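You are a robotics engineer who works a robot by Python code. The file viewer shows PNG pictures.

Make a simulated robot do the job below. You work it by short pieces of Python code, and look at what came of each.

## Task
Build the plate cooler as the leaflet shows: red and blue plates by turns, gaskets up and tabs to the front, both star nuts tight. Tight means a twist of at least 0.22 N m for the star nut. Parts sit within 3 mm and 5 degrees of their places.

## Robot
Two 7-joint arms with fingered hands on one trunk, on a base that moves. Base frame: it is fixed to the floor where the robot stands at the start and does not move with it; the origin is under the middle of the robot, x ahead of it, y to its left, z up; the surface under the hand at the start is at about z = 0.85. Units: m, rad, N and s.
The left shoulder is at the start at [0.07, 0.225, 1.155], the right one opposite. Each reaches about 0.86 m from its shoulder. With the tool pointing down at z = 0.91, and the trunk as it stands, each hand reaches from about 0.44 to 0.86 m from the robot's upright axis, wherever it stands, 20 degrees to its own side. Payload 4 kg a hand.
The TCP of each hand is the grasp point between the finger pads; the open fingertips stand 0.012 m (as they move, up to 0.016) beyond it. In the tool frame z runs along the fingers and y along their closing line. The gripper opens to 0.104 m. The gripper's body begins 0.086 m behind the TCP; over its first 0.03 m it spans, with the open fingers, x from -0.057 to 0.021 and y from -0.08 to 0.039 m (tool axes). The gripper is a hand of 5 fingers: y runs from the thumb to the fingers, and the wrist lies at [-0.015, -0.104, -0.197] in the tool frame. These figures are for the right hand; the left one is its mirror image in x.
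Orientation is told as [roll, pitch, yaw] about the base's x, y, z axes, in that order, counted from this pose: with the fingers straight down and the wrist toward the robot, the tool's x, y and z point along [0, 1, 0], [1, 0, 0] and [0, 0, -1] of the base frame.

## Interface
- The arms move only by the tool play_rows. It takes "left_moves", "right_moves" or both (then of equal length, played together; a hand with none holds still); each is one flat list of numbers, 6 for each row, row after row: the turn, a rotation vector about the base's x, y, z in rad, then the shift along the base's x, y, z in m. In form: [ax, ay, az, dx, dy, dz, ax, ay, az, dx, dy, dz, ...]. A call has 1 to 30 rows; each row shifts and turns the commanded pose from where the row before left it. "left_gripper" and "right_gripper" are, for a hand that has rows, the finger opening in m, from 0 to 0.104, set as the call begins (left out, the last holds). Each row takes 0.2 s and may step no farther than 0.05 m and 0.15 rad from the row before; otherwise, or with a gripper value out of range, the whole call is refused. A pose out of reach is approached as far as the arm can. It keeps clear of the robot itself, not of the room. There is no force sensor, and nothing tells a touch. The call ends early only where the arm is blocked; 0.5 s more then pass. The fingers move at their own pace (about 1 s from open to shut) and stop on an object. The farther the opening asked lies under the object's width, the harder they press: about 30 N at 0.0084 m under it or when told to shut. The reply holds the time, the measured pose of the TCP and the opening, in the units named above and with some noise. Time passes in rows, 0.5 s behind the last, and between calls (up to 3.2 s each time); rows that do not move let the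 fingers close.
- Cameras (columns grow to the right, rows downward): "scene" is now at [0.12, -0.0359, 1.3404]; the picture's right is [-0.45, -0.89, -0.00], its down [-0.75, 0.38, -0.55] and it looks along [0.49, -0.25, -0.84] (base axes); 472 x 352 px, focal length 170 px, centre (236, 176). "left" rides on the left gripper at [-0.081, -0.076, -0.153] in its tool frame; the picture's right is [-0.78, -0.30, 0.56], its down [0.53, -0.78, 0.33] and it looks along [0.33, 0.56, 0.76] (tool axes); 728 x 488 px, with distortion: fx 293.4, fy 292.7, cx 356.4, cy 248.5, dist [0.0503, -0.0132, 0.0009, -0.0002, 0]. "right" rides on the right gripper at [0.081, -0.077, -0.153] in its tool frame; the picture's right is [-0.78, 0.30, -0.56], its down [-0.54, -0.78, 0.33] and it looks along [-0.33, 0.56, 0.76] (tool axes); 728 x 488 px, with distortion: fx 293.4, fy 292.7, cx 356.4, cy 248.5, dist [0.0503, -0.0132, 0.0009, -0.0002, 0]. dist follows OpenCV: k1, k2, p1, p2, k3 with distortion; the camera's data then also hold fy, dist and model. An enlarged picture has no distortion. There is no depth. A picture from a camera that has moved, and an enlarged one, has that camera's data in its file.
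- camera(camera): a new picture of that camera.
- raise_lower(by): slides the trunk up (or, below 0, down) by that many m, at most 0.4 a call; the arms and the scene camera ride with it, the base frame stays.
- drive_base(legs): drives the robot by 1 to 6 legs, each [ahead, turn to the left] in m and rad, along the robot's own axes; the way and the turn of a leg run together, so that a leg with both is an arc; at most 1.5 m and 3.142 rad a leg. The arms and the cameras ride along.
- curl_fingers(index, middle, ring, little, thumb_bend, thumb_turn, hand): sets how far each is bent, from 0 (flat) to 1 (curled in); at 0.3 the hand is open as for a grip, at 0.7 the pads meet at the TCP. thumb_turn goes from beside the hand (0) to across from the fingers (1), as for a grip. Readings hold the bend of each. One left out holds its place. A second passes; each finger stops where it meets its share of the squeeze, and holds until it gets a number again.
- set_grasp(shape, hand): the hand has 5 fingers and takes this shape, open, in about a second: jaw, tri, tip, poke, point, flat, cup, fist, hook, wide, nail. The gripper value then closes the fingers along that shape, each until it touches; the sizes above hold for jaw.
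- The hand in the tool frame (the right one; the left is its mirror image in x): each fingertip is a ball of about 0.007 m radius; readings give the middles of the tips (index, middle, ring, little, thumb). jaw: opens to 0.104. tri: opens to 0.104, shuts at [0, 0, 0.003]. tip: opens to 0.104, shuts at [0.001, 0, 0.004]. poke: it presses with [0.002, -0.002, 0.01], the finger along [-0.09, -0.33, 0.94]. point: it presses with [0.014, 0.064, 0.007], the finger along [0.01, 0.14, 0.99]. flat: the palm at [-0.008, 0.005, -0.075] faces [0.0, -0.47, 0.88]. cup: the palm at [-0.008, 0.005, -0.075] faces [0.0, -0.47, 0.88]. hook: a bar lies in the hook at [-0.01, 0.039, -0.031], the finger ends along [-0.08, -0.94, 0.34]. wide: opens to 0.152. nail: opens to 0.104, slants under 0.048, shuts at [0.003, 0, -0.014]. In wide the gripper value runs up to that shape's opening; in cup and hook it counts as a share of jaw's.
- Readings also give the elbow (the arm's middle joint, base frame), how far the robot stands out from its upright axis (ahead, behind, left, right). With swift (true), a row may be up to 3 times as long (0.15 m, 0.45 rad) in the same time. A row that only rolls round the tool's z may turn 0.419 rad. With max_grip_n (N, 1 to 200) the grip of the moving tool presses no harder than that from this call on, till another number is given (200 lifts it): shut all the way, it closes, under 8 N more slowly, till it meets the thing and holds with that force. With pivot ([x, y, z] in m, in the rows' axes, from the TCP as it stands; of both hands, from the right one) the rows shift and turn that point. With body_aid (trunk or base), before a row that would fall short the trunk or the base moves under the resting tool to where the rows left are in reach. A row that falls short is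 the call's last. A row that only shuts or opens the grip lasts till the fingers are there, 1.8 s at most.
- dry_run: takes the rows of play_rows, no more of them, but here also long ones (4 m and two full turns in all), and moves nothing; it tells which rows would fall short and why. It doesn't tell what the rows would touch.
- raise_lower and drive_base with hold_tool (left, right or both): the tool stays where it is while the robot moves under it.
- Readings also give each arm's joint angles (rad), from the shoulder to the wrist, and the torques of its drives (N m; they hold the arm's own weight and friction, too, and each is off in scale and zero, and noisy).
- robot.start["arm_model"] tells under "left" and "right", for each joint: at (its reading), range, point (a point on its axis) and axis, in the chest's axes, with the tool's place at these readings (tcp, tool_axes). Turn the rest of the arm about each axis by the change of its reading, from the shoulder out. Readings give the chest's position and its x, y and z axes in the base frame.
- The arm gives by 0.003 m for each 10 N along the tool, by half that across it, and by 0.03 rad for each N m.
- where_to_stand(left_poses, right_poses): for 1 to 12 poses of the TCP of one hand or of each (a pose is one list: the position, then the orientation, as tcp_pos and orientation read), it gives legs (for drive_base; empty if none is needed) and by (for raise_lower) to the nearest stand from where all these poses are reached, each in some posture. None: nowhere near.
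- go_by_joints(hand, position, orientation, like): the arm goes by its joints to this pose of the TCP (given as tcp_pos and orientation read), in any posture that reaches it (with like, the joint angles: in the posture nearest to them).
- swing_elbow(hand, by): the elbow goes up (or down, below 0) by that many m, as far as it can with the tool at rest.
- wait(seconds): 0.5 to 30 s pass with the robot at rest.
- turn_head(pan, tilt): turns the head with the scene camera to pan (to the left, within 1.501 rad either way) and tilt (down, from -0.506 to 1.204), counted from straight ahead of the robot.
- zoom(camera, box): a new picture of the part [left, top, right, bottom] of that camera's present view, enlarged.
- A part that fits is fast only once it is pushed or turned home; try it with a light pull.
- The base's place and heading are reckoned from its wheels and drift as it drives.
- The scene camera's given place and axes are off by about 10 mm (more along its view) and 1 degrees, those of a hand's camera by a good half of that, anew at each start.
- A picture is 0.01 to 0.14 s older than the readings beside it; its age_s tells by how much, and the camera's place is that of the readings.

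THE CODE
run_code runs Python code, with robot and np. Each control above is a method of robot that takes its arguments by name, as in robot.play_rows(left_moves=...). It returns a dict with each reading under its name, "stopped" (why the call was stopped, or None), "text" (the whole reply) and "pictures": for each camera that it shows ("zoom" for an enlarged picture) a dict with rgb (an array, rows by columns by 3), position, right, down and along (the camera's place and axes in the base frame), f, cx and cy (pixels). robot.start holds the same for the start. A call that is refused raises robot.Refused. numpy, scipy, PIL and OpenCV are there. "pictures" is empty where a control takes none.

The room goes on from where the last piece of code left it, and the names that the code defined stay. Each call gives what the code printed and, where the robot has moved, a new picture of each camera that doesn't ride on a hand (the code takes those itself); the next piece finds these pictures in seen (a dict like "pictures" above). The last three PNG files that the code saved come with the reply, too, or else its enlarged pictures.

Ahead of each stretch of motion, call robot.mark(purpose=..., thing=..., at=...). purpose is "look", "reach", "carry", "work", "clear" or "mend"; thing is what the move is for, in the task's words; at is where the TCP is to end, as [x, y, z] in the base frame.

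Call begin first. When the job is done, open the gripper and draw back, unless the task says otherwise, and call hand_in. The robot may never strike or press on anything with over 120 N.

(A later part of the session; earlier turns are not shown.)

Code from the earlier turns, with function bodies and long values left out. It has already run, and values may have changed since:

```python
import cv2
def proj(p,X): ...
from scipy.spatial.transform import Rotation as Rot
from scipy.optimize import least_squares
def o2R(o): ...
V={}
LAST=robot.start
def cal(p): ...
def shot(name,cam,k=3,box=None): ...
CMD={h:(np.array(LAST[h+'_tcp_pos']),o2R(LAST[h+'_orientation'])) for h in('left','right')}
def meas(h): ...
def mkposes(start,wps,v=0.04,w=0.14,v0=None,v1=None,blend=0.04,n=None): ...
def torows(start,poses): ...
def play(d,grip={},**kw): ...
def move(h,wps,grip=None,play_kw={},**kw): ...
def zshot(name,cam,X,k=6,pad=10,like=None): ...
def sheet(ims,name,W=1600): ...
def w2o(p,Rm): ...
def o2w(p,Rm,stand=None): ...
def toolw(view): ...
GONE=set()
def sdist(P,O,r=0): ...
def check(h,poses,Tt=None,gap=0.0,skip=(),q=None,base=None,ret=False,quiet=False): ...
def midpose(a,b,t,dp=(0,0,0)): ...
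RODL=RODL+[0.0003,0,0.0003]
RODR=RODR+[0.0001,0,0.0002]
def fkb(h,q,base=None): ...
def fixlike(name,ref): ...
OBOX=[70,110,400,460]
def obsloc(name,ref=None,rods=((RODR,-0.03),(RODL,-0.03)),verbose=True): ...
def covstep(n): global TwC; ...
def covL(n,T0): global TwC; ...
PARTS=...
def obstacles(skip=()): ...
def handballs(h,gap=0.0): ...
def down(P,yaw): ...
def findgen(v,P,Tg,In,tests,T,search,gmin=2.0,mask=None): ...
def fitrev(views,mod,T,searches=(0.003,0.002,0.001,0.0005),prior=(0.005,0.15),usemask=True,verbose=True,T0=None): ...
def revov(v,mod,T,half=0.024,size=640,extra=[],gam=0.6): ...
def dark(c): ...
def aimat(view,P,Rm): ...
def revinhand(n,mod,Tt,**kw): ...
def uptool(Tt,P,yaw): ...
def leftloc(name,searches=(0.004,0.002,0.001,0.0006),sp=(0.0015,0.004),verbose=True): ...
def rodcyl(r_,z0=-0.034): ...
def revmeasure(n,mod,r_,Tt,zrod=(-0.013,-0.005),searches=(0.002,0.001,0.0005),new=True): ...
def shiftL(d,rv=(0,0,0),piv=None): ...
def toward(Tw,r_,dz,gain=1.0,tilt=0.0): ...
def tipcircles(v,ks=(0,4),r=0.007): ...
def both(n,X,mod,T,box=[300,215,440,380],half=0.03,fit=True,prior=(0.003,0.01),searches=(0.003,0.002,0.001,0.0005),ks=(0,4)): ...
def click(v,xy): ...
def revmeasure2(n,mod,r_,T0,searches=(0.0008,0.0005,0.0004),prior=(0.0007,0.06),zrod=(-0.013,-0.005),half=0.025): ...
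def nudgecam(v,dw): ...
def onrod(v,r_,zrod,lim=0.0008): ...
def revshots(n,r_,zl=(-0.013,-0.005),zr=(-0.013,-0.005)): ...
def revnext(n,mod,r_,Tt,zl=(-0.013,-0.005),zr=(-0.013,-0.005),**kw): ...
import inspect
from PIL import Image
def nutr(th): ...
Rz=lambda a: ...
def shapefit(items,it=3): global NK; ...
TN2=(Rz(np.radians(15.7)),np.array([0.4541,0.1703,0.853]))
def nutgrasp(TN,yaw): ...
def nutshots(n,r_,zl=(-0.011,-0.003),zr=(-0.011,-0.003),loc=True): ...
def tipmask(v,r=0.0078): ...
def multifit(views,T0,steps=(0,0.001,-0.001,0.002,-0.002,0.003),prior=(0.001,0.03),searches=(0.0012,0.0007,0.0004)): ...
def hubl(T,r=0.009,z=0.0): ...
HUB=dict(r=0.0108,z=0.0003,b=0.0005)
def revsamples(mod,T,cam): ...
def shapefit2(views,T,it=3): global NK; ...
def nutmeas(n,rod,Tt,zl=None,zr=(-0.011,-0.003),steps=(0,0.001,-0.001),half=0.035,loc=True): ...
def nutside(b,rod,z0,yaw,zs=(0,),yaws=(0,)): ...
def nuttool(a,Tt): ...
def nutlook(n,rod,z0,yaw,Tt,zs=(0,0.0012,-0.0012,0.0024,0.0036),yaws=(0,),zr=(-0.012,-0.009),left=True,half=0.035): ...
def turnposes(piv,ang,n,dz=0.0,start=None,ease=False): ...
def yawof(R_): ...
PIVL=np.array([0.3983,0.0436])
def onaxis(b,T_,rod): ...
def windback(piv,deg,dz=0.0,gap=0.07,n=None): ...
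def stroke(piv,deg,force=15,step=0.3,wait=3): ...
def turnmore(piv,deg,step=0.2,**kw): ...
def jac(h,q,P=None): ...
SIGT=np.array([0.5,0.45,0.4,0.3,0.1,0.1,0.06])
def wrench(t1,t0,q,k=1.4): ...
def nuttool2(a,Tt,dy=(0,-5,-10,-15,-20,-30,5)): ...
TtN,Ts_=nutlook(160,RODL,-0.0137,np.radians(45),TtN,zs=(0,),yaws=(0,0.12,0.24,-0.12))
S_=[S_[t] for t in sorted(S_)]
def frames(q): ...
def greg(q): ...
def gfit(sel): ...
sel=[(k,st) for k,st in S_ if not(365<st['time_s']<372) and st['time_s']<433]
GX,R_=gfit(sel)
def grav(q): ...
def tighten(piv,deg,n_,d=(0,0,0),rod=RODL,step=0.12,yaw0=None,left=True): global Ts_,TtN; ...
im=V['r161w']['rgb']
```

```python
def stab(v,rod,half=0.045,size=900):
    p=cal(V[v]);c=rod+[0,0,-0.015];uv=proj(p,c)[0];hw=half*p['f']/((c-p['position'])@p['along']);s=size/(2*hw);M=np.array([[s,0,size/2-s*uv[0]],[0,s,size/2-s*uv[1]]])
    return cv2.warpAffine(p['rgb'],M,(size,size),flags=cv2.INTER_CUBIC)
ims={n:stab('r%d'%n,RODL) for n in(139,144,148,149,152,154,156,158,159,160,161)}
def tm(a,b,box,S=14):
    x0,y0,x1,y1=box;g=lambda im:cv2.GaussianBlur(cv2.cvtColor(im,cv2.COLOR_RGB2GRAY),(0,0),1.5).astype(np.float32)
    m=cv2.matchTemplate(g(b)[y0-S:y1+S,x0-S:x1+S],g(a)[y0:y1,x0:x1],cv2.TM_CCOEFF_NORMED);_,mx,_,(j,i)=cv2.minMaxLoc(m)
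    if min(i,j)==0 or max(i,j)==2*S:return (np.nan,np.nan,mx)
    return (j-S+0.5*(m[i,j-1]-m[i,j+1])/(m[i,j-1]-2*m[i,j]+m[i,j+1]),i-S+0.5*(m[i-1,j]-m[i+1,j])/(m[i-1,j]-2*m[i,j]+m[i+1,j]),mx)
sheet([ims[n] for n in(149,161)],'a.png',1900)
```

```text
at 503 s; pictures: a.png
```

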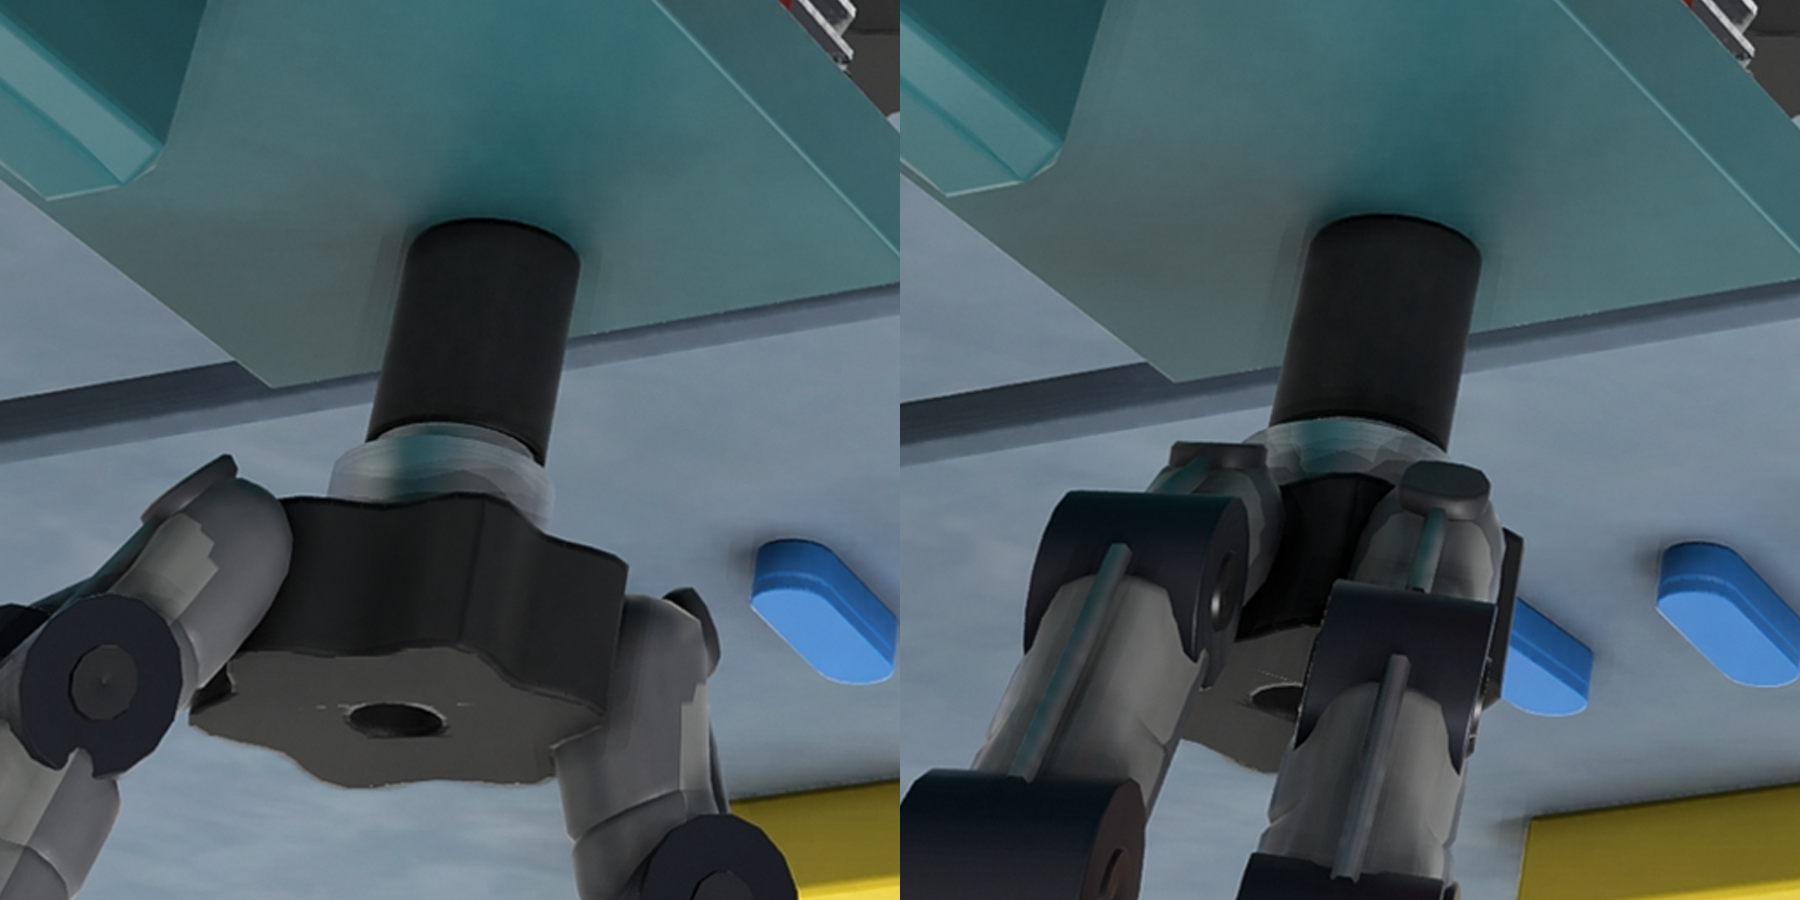

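```python
boxes={'pill':(745,530,880,690),'tabledge':(20,385,150,460),'covcorner':(225,340,330,400),'handle':(30,130,180,210),'slbottom':(400,200,590,275),'plates':(790,16,880,80)}
print('      '+'  '.join('%-12s'%k for k in boxes))
for n in ims:
    print(n,'  '.join('%5.1f %5.1f  '%tm(ims[149],ims[n],b)[:2] for b in boxes.values()))
```

```text
pill          tabledge      covcorner     handle        slbottom      plates      
139   0.8  -0.6      9.9  -2.0      0.9  -0.1      1.2   0.3      1.6   0.6      0.9   0.3  
144   1.6   1.2     -8.2   2.0      1.0   0.2     -0.3  -0.6      0.3  -0.1      0.4  -0.3  
148  -1.3  -1.5    -11.6   0.1     -0.8  -1.2      1.0   0.0      0.4  -0.4      0.2  -0.3  
149  -0.0   0.0      0.0   0.0     -0.0  -0.0      0.0  -0.0      0.0  -0.0      0.0   0.0  
152  -0.1  -2.1      9.7  -4.1     -1.5  -1.7      0.2   0.3      0.3  -0.2     -0.2  -0.5  
154   1.3  -1.4      3.1  -2.0      0.0  -1.2      0.3  -0.3     -0.2  -0.5     -0.1  -0.5  
156   nan   nan      9.7  -3.0      0.7  -1.8      1.1  -0.6      2.4  -2.2      0.4  -1.4  
158  -0.7   0.6     12.9  -2.0      2.5  -1.3      1.0  -1.5      0.8  -2.1     -0.1  -1.5  
159  -0.9  -2.7     10.2  -4.0      1.0  -3.1      0.3  -0.9      0.3  -2.7     -0.2  -1.8  
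160   3.2   1.2     12.5  -1.1      4.7  -1.3     -0.6  -2.6      0.6  -2.7      0.7  -1.5  
161   5.8   3.0    -13.4   5.0      8.1  -0.8      0.3  -4.5      1.2  -4.4      1.8  -2.0
at 503 s; pictures: none, as the robot has not moved
```

```python
st1=dict(LAST)
robot.mark(purpose='clear',thing='star nut 1',at=[float(x) for x in CMD['left'][0]])
r=play({'left':[CMD['left']]*2},{'left':0.066});print(np.round(np.array(r['left_joint torques'])-grav(r['left_joint angles']),2))
wrench(st1['left_joint torques'],r['left_joint torques'],r['left_joint angles'])
print('hand turned on release by deg',yawof(meas('left')[1])-yawof(o2R(st1['left_orientation'])),'by joints',yawof(fkb('left',r['left_joint angles'])[1])-yawof(fkb('left',st1['left_joint angles'])[1]))
TtN,Ts_=nutlook(162,RODL,-0.014,np.radians(47.6),TtN,zs=(0,),yaws=(0,0.1,-0.1));onaxis('r162',Ts_,RODL)
zshot('r162R','right',np.array([RODR+[0,0,0.02],RODR-[0,0,0.05]]),6,pad=35);fixlike('r162R','r162w')
a_,b_=stab('r135',RODR,0.03),stab('r162R',RODR,0.03);sheet([a_,b_],'b.png',1900)
```

```text
left rows 2 p [0.3963 0.0414 1.015 ] err [-0.5 -1.3  3. ] [-0.001  0.003  0.002] gap 0.0667 q [1.655, 0.815, -1.655, 1.527, 2.201, -1.215, -1.073]
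["left joints allow a turn about the tool's z of: [2.094, -4.014]"]
[ 0.03 -0.32 -0.43 -0.07 -0.01 -0.03 -0.01]
F [ 3.8 -3.   2.8] M [ 0.    0.03 -0.12] twist clockwise 0.12 +- 0.12
hand turned on release by deg 0.0 by joints -0.03184740985672363
l162 inl 70 in tool [ 1.4 -3.5 18.3] [-0.018  0.003 -1.   ] yaw in tool 109.1 tq [13.2, -0.9, 9.09, -0.45, 0.45, 0.26, 0.02]
r162 inl 32 hub bottom - tip [  0.05   0.87 -14.08] tilt [ 0.1 -0.2] nut yaw 49.3
on-axis hub bottom - tip -13.80
at 505 s; pictures: scene, a.png, b.png
```

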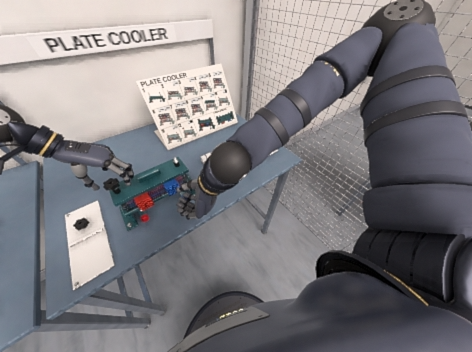

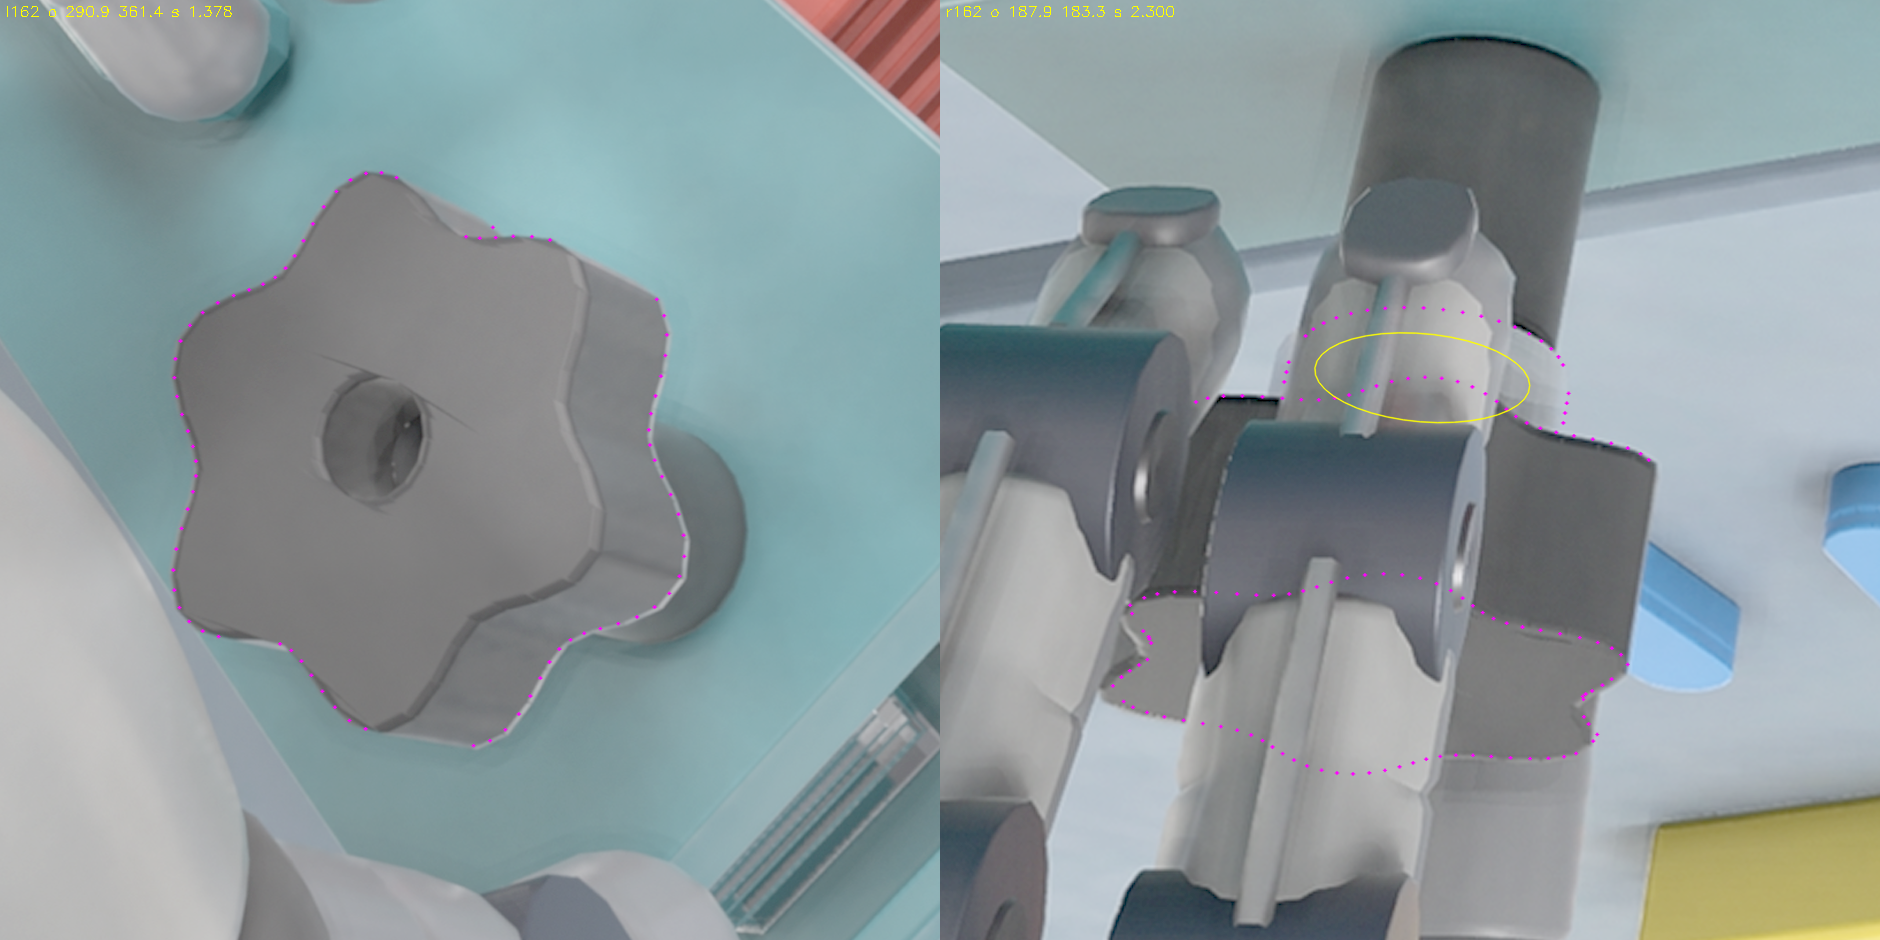

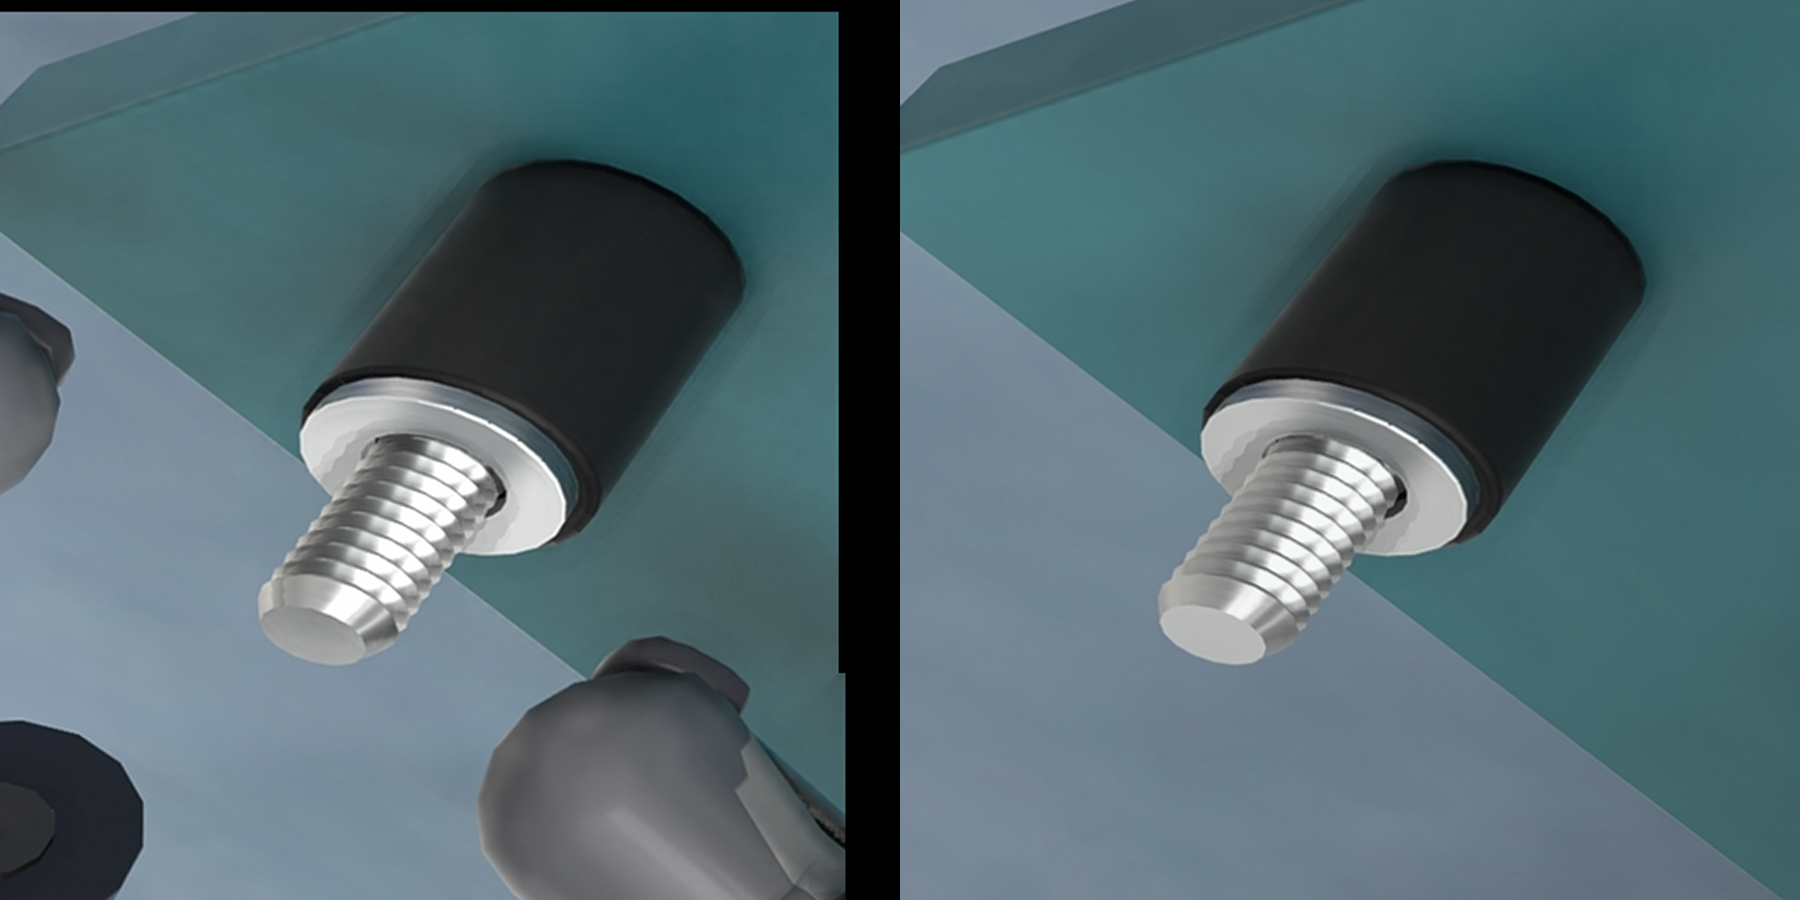

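```python
PARTS['nutL']=([RODL[0],RODL[1],1.0055],[0.0185,0.0185,0.0105]);NUTL_YAW=np.radians(49.0)
pc_,Rc_=o2w(*CMD['left'])
def nutgrasp(TN,yaw):
    Rg=down([0,0,0],yaw)[1];return TN[1]-Rg@np.array([0.0003,-0.0015,0.0183]),Rg
for yw in(-14.3,-74.3):
    pg,Rg=nutgrasp(TN2,np.radians(yw))
    wps=[w2o(pc_+[0,0,0.04],Rc_),w2o(np.array([0.445,0.15,1.03]),midpose((pc_,Rc_),(pg,Rg),0.6)[1]),w2o(pg+[0,0,0.07],Rg),w2o(pg+[0,0,0.028],Rg)]
    ps=mkposes(CMD['left'],wps,v=0.04,v0=0.012,v1=0.008,blend=0.025);print(yw);q_=check('left',ps,gap=0.066)
    q_=check('left',[w2o(pg+[0,0,z],Rg) for z in(0.015,0)],gap=0.058,q=q_)
    pe,Re=down(RODR+[0,0,0.026],np.radians(45))
    wps=[w2o(pg+[0,0,0.13],Rg),w2o(np.array([0.44,0.09,1.085]),midpose((pg,Rg),(pe,Re),0.3)[1]),w2o(pe+[0.003,0.02,0.035],Re),w2o(pe,Re)]
    q_=check('left',mkposes(w2o(pg,Rg),wps),gap=0.03,q=q_,skip=('nut2',))
    check('left',turnposes(w2o(pe,Re)[0],-np.radians(180),12,start=w2o(pe-[0,0,0.02],Re)),gap=0.07,q=q_,skip=('rodR','sl2'))
```

```text
-14.3
rows 18 near: [('hand', 'nutL', 12, 0), ('hand', 'nut2', 21, 17), ('hand', 'rodL', 23, 4), ('hand', 'handle', 27, 0), ('hand', 'trib', 28, 17), ('hand', 'sl1', 34, 0), ('hand', 'trayp', 35, 17), ('hand', 'table', 38, 17), ('hand', 'cov', 44, 0)]
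  ik err max 0.0000 margin 0.54 q end [ 1.11  1.18 -1.34  1.94  0.82 -1.03  0.97]
rows 2 near: [('hand', 'trib', 5, 1), ('hand', 'trayp', 7, 1), ('hand', 'nut2', 8, 1), ('hand', 'table', 10, 1), ('hand', 'nutL', 44, 1)]
  ik err max 0.0000 margin 0.59 q end [ 1.04  1.16 -1.33  1.9   0.76 -0.98  0.99]
rows 15 near: [('hand', 'rodR', 19, 14), ('hand', 'sl2', 30, 14), ('hand', 'trayp', 32, 0), ('hand', 'trib', 33, 0), ('hand', 'table', 35, 0), ('hand', 'handle', 43, 14), ('hand', 'cov', 49, 14)]
  ik err max 0.0000 margin 0.18 q end [ 1.89 -0.1  -1.93  1.2   1.53 -1.77  2.28]
rows 12 near: [('hand', 'handle', 15, 8), ('hand', 'cov', 29, 5), ('hand', 'stack', 40, 0), ('hand', 'other', 41, 3), ('hand', 'tabs-1', 41, 5)]
  ik err max 0.0000 margin 0.37 q end [ 1.47  0.16 -1.28  0.94  1.95 -1.55 -1.28]
-74.3
rows 11 near: [('hand', 'nutL', 13, 0), ('hand', 'nut2', 20, 10), ('hand', 'rodL', 23, 2), ('hand', 'handle', 27, 0), ('hand', 'sl1', 34, 0), ('hand', 'trayp', 35, 10), ('hand', 'table', 37, 10), ('hand', 'trib', 39, 10), ('hand', 'cov', 44, 0)]
  ik err max 0.0000 margin 0.67 q end [ 1.1   1.15 -1.24  1.58  1.81 -0.95 -0.75]
rows 2 near: [('hand', 'nut2', 6, 1), ('hand', 'trayp', 7, 1), ('hand', 'table', 10, 1), ('hand', 'trib', 26, 1)]
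  ik err max 0.0000 margin 0.95 q end [ 1.01  1.12 -1.2   1.55  1.78 -0.92 -0.79]
rows 21 near: [('hand', 'rodR', 19, 20), ('hand', 'sl2', 30, 20), ('hand', 'trayp', 32, 0), ('hand', 'table', 35, 0), ('hand', 'trib', 42, 0), ('hand', 'handle', 43, 20), ('hand', 'cov', 49, 20)]
  ik err max 0.0000 margin 0.20 q end [ 1.89 -0.1  -1.93  1.2   1.53 -1.77  2.28]
rows 12 near: [('hand', 'handle', 15, 8), ('hand', 'cov', 29, 5), ('hand', 'stack', 40, 0), ('hand', 'other', 41, 3), ('hand', 'tabs-1', 41, 5)]
  ik err max 0.0000 margin 0.37 q end [ 1.47  0.16 -1.28  0.94  1.95 -1.55 -1.28]
at 505 s; pictures: none, as the robot has not moved
```

```python
pg,Rg=nutgrasp(TN2,np.radians(-74.3))
robot.mark(purpose='reach',thing='star nut 2',at=[float(x) for x in w2o(pg,Rg)[0]])
wps=[w2o(pc_+[0,0,0.045],Rc_),w2o(np.array([0.445,0.15,1.035]),midpose((pc_,Rc_),(pg,Rg),0.6)[1]),w2o(pg+[0,0,0.07],Rg),w2o(pg+[0,0,0.026],Rg)]
ps=mkposes(CMD['left'],wps,v=0.04,v0=0.012,v1=0.008,blend=0.025);play({'left':ps})
shot('l163','left',6,[280,190,500,400])
TN2m,s=fitrev(['l163'],'nut',TN2,searches=(0.005,0.003,0.0015,0.0007,0.0004),prior=(0.003,0.01))
tl=toolw('l163');print('in tool',np.round(tl[1].T@(TN2m[1]-tl[0])*1e3,1),'yaw',np.degrees(np.arctan2(TN2m[0][1,0],TN2m[0][0,0])).round(1))
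sheet([revov('l163','nut',TN2m,half=0.045,size=1000,gam=0.45)],'a.png')
```

```text
left rows 11 p [0.4502 0.1878 0.8983] err [ 0.3 -0.6  1. ] [ 0.001 -0.003  0.002] gap 0.0667 q [1.51, 1.157, -1.791, 1.581, 2.018, -0.789, -0.824]
["left joints allow a turn about the tool's z of: [2.443, -3.316]"]
rev n [87] med mm 0.03 inl 83 c [0.4546 0.171  0.8551] axis [0.002 0.002 1.   ]
in tool [-1.1 -3.8 45.1] yaw 15.6
at 508 s; pictures: scene, a.png
```

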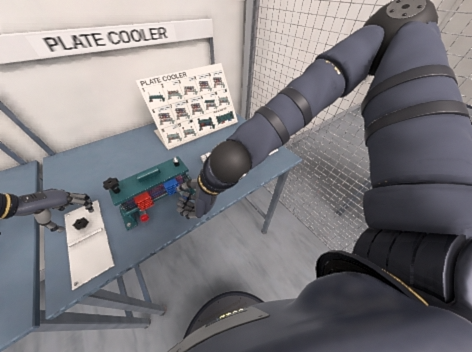

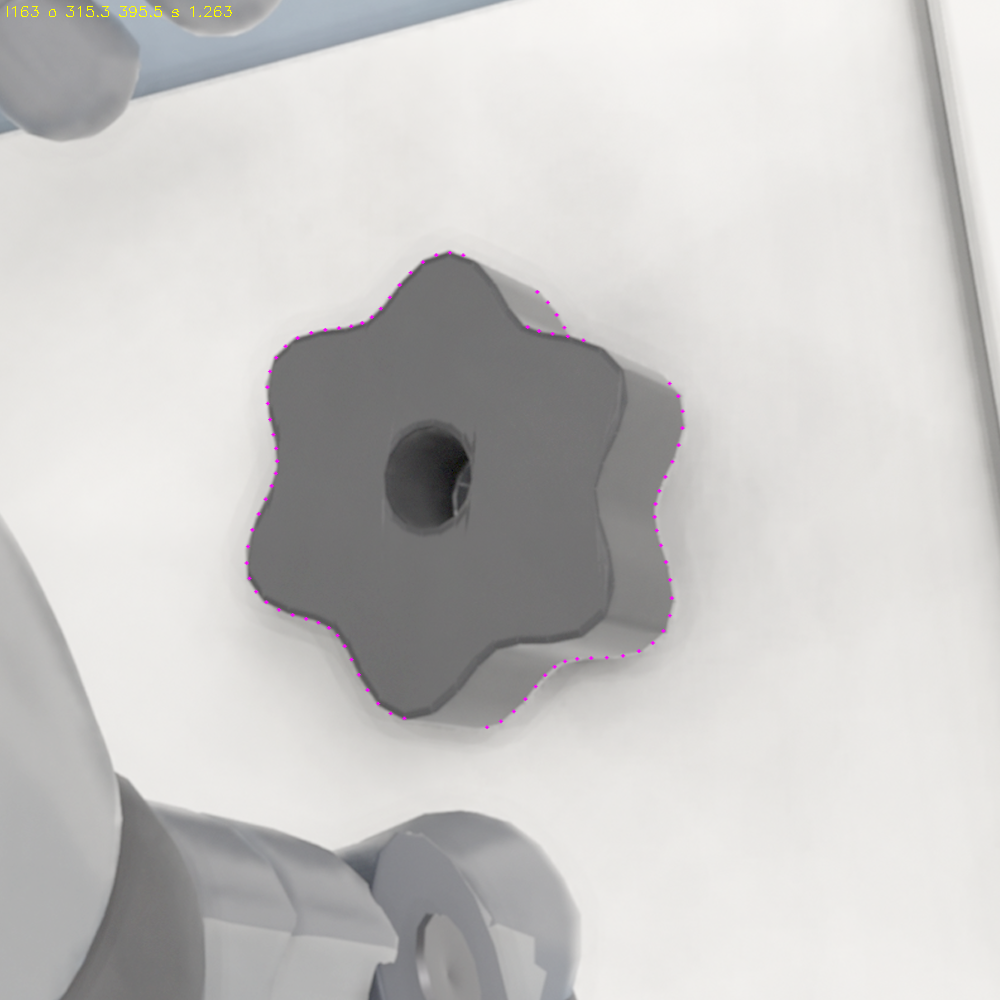

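```python
dW=TN2m[1]-(tl[0]+tl[1]@np.array([0.0003,-0.002,0.0176]));print(np.round(dW*1e3,1))
move('left',[shiftL(dW*[1,1,0.4]),shiftL(dW)],v=0.012,v0=0.008,v1=0.004,blend=0.003)
play({'left':[CMD['left']]*5},{'left':0.0},max_grip_n=15);print(LAST['left_fingertips'])
shot('l164','left',6,[270,200,500,400])
TtN2,Tl=nuttool('l164',(Rot.from_euler('z',120,degrees=True).as_matrix()@np.diag([1,-1,-1.]),np.array([0.0003,-0.002,0.0176])))
sheet([revov('l164','nut',Tl,half=0.04,size=900,gam=0.45)],'a.png')
```

```text
[ -1.8   1.3 -27.5]
left rows 3 p [0.4472 0.1889 0.8715] err [-0.8 -0.8  1.7] [ 0.001 -0.003  0.002] gap 0.0667 q [1.475, 1.141, -1.829, 1.562, 2.042, -0.724, -0.871]
["left joints allow a turn about the tool's z of: [2.443, -0.349]"]
left rows 5 p [0.447  0.1889 0.8713] err [-1.  -0.8  1.5] [ 0.001 -0.003  0.002] gap 0.0276 q [1.475, 1.141, -1.831, 1.562, 2.042, -0.724, -0.871]
["left joints allow a turn about the tool's z of: [2.443, -0.349]"]
[[-0.0088, 0.0192, 0.0038], [0.0069, 0.019, 0.0041], [0.0258, -0.0059, -0.0633], [0.0356, -0.0074, -0.0686], [-0.0008, -0.0238, 0.0029]]
l164 inl 68 in tool [ 1.1 -2.5 17.3] [-0.003 -0.001 -1.   ] yaw in tool 119.8 tq [10.91, 1.3, 9.07, 0.27, 0.31, 0.36, -0.02]
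at 512 s; pictures: scene, a.png
```

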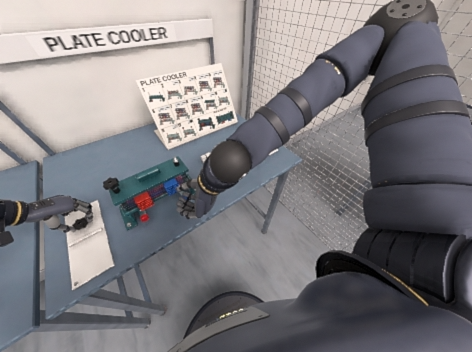

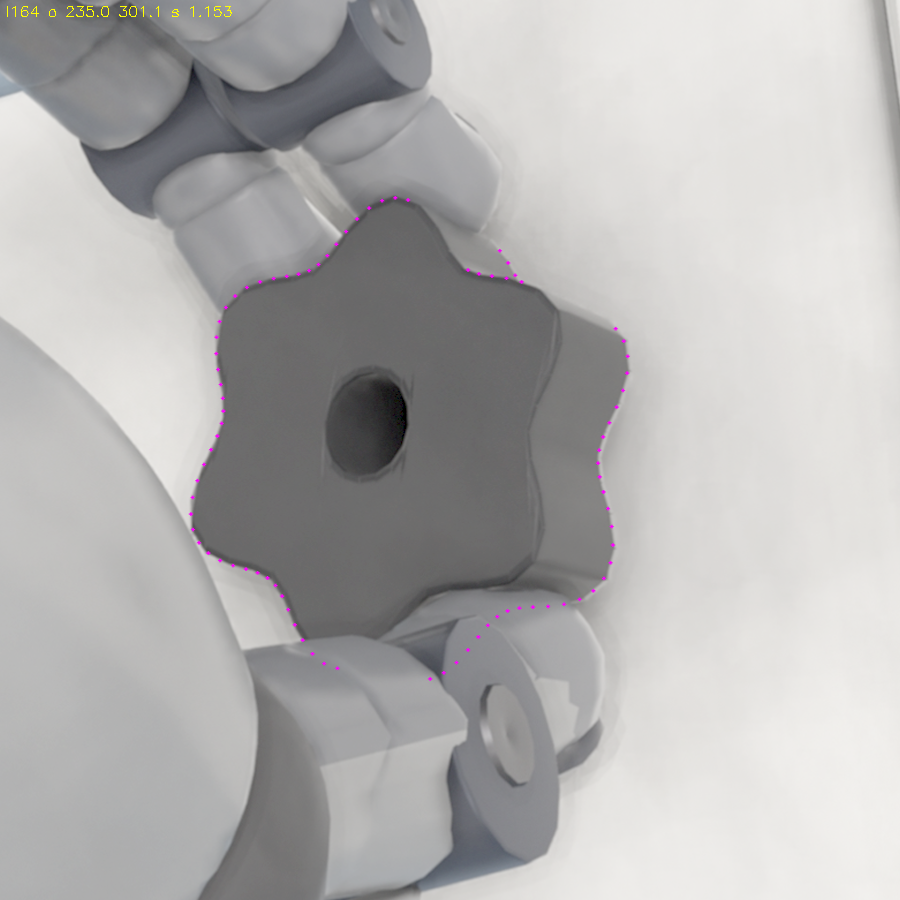

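```python
GONE.add('nut2');pc_,Rc_=o2w(*CMD['left']);pe,Re=uptool(TtN2,RODR+[0,0,0.0065],np.radians(50))
wps=[w2o(pc_+[0,0,0.13],midpose((pc_,Rc_),(pe,Re),0.12)[1]),w2o(np.array([0.445,0.09,1.09]),midpose((pc_,Rc_),(pe,Re),0.42)[1]),w2o(pe+[0.003,0.02,0.04],midpose((pc_,Rc_),(pe,Re),0.96)[1]),w2o(pe+[0,0,0.012],Re),w2o(pe,Re)]
ps=mkposes(CMD['left'],wps,v=0.04,v0=0.012,v1=0.005,blend=0.04);check('left',ps,gap=0.03)
P_=np.array([o2w(*p)[0]+o2w(*p)[1]@TtN2[1] for p in ps]);print('nut clearance',{k:round(v*1e3) for k,v in sdist(P_[:-3],obstacles(),np.full(len(P_)-3,0.02)).items() if v<0.04})
dr=robot.dry_run(left_moves=torows(CMD['left'],ps).ravel().tolist())['text'];print(dr)
if 'every row is in reach' in dr:
    robot.mark(purpose='carry',thing='star nut 2',at=[float(x) for x in w2o(pe-[0,0,0.016],Re)[0]])
    play({'left':ps})
    TtN,TwN=nutmeas(165,RODR,TtN2,steps=(0,0.001,-0.001,0.002,-0.002))
```

```text
rows 21 near: [('hand', 'rodR', 16, 20), ('hand', 'trayp', 23, 0), ('hand', 'table', 26, 0), ('hand', 'sl2', 28, 20), ('hand', 'trib', 34, 0), ('hand', 'handle', 40, 20), ('hand', 'cov', 47, 20)]
  ik err max 0.0000 margin 0.20 q end [ 1.89 -0.13 -1.95  1.14  1.57 -1.79  2.32]
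nut clearance {'rodR': 22, 'table': 0, 'trayp': -3, 'trib': 24, 'sl2': 36, 'nutL': 30}
every row is in reach
left fingertips at the last pose, as now bent (base frame): [[0.415, -0.134, 1.03], [0.401, -0.124, 1.03], [0.373, -0.133, 1.098], [0.363, -0.127, 1.103], [0.381, -0.162, 1.031]]
left rows 21 p [ 0.3966 -0.144   1.0333] err [ 0.9 -1.5  1.4] [ 0.     0.    -0.001] gap 0.0276 q [1.792, -0.096, -1.789, 1.143, 1.407, -1.902, 2.313]
["left joints allow a turn about the tool's z of: [3.84, -0.524]"]
l165w on cover: n 117 med mm 0.08 d [ 1.1  0.1 -1.6  5.4 -7.7  0.2]
rev n [47, 83] med mm 0.09 inl 107 c [ 0.3877 -0.1626  1.0158] axis [ 0.01  -0.003  1.   ]
hub bottom - tip [ 0.06 -0.95  8.33] tilt [ 0.5 -0.2] nut yaw 21.0
in tool [ 2.6 -1.6 19.8] [-0.009  0.012 -1.   ] yaw in tool 119.0 tq [14.76, 2.43, 6.88, -1.25, -0.46, -0.33, 0.04]
at 516 s; pictures: scene, a.png
```

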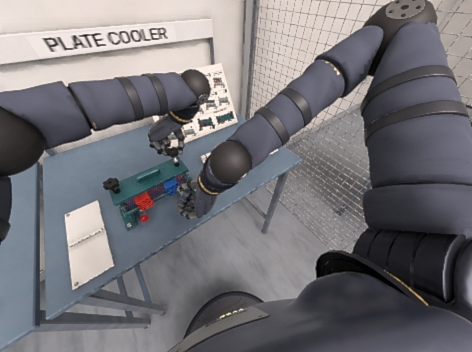

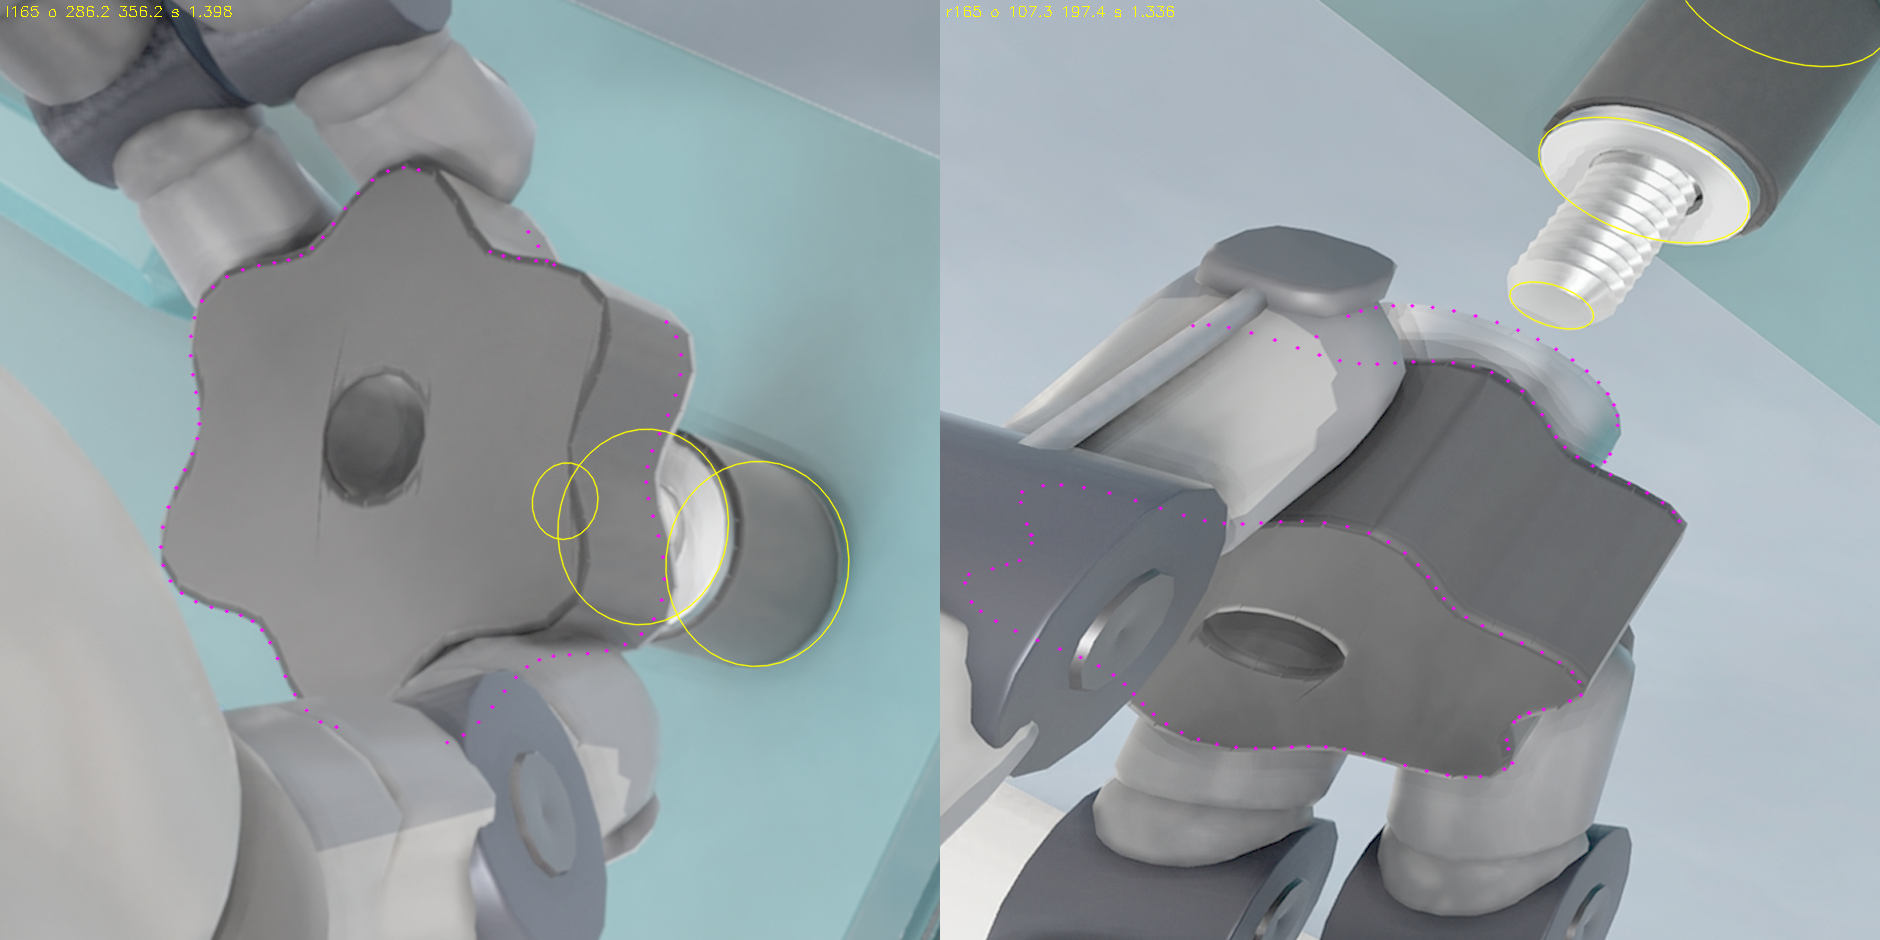

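```python
move('left',[toward(TwN,RODR,0.002-HUB['z'],0.9),toward(TwN,RODR,-0.003-HUB['z'],0.9)],v=0.003,v0=0.003,v1=0.002,blend=0.001)
TtN,Ts_=nutlook(166,RODR,-0.003,np.radians(21),TtN2,zs=(0,0.0012,-0.0012,0.0024,0.0036));onaxis('r166',Ts_,RODR)
r=LAST;wrench(r['left_joint torques'],grav(r['left_joint angles']),r['left_joint angles'],1.0)
```

```text
left rows 4 p [ 0.3954 -0.1422  1.0251] err [-0.2 -0.6  4.5] [-0.001 -0.001 -0.001] gap 0.0276 q [1.742, -0.087, -1.745, 1.147, 1.34, -1.925, 2.313]
["left joints allow a turn about the tool's z of: [3.84, -0.698]"]
l166 inl 62 in tool [ 1.1 -2.6 16.7] [-0.024  0.002 -1.   ] yaw in tool 119.9 tq [12.85, 1.98, 5.72, -1.02, -0.22, -0.28, -0.04]
r166 inl 64 hub bottom - tip [ 0.45 -0.47  0.08] tilt [0.8 0. ] nut yaw 19.8
on-axis hub bottom - tip 0.21
F [ 0.6  1.8 -5.4] M [-0.02 -0.06 -0.08] twist clockwise 0.08 +- 0.10
at 517 s; pictures: scene, a.png
```

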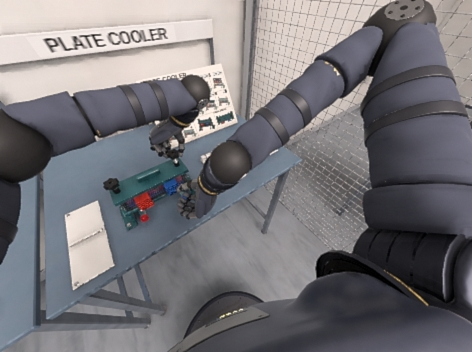

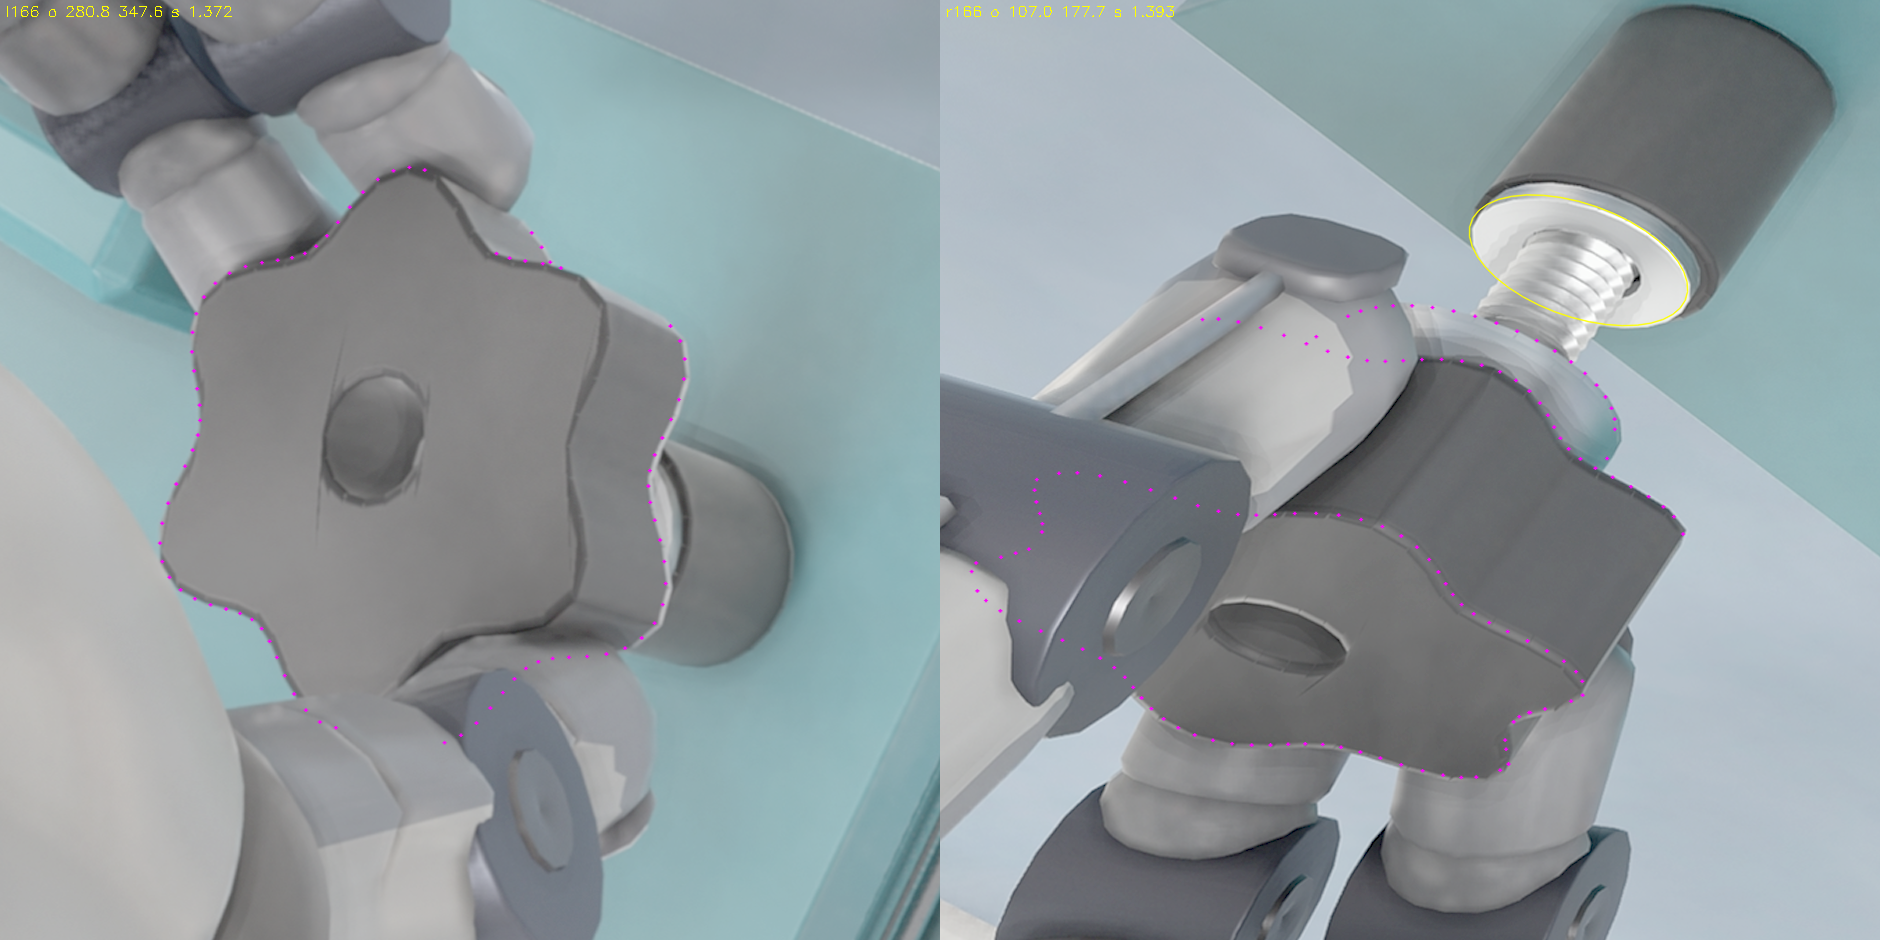

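```python
V['l135']['d']=V['l135w']['d'].copy();onrod('l135',RODR,(-0.011,-0.003));onrod('r135',RODR,(-0.011,-0.003))
SLR,s=fitrev(['l135','r135'],'sleeve',(np.eye(3),RODR+[0,0,-0.0344]),(0.0015,0.0008,0.0005),prior=(0.001,0.005),usemask=False);print('sleeve offset',np.round((SLR[1]-RODR)*1e3,2))
def onsleeve(a,SL):
    for k in range(2):
        T_,s=fitrev([a],'sleeve',SL,(0.003,0.0015,0.0008,0.0005) if k==0 else (0.0008,0.0005),prior=(0.003,0.003),verbose=False);d=SL[1]-T_[1];ray_=SL[1]-cal(V[a])['position'];ray_/=np.linalg.norm(ray_);d-=ray_*(d@ray_)
        V[a]['d'][:3]+=d;print(a,'inl',s,'camera shifted',np.round(d*1e3,2))
V['l166']['d']=np.zeros(6);onsleeve('l166',SLR)
tl=toolw('l166');T0=(tl[1]@TtN[0],tl[0]+tl[1]@TtN[1]);print('left only',np.round((T0[1]-RODR+[0,0,HUB['z']])*1e3,2))
Tb=multifit(['l166','r166'],T0,(0,0.001,-0.001,0.002,-0.002));print('both',np.round((Tb[1]-RODR+[0,0,HUB['z']])*1e3,2),np.round(np.degrees(Tb[0][:2,2]),1))
sheet([revov(v,'nut',Tb,half=0.04,size=940,gam=0.45,extra=hubl(SLR,0.009,0)+hubl(SLR,0.009,0.02)) for v in('l166','r166')],'a.png',1900)
```

```text
rev n [73, 65] med mm 0.08 inl 105 c [ 0.3873 -0.1612  0.9738] axis [0.001 0.002 1.   ]
sleeve offset [ -0.28   0.45 -34.29]
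l166 inl 32 camera shifted [0.76 0.7  0.3 ]
l166 inl 18 camera shifted [0.32 0.79 0.38]
left only [-0.25 -3.04  0.11]
rev n [69, 38] med mm 0.08 inl 83 c [ 0.3872 -0.1647  1.0077] axis [ 0.024 -0.015  1.   ]
both [-0.39 -3.02  0.24] [ 1.4 -0.8]
at 517 s; pictures: a.png
```

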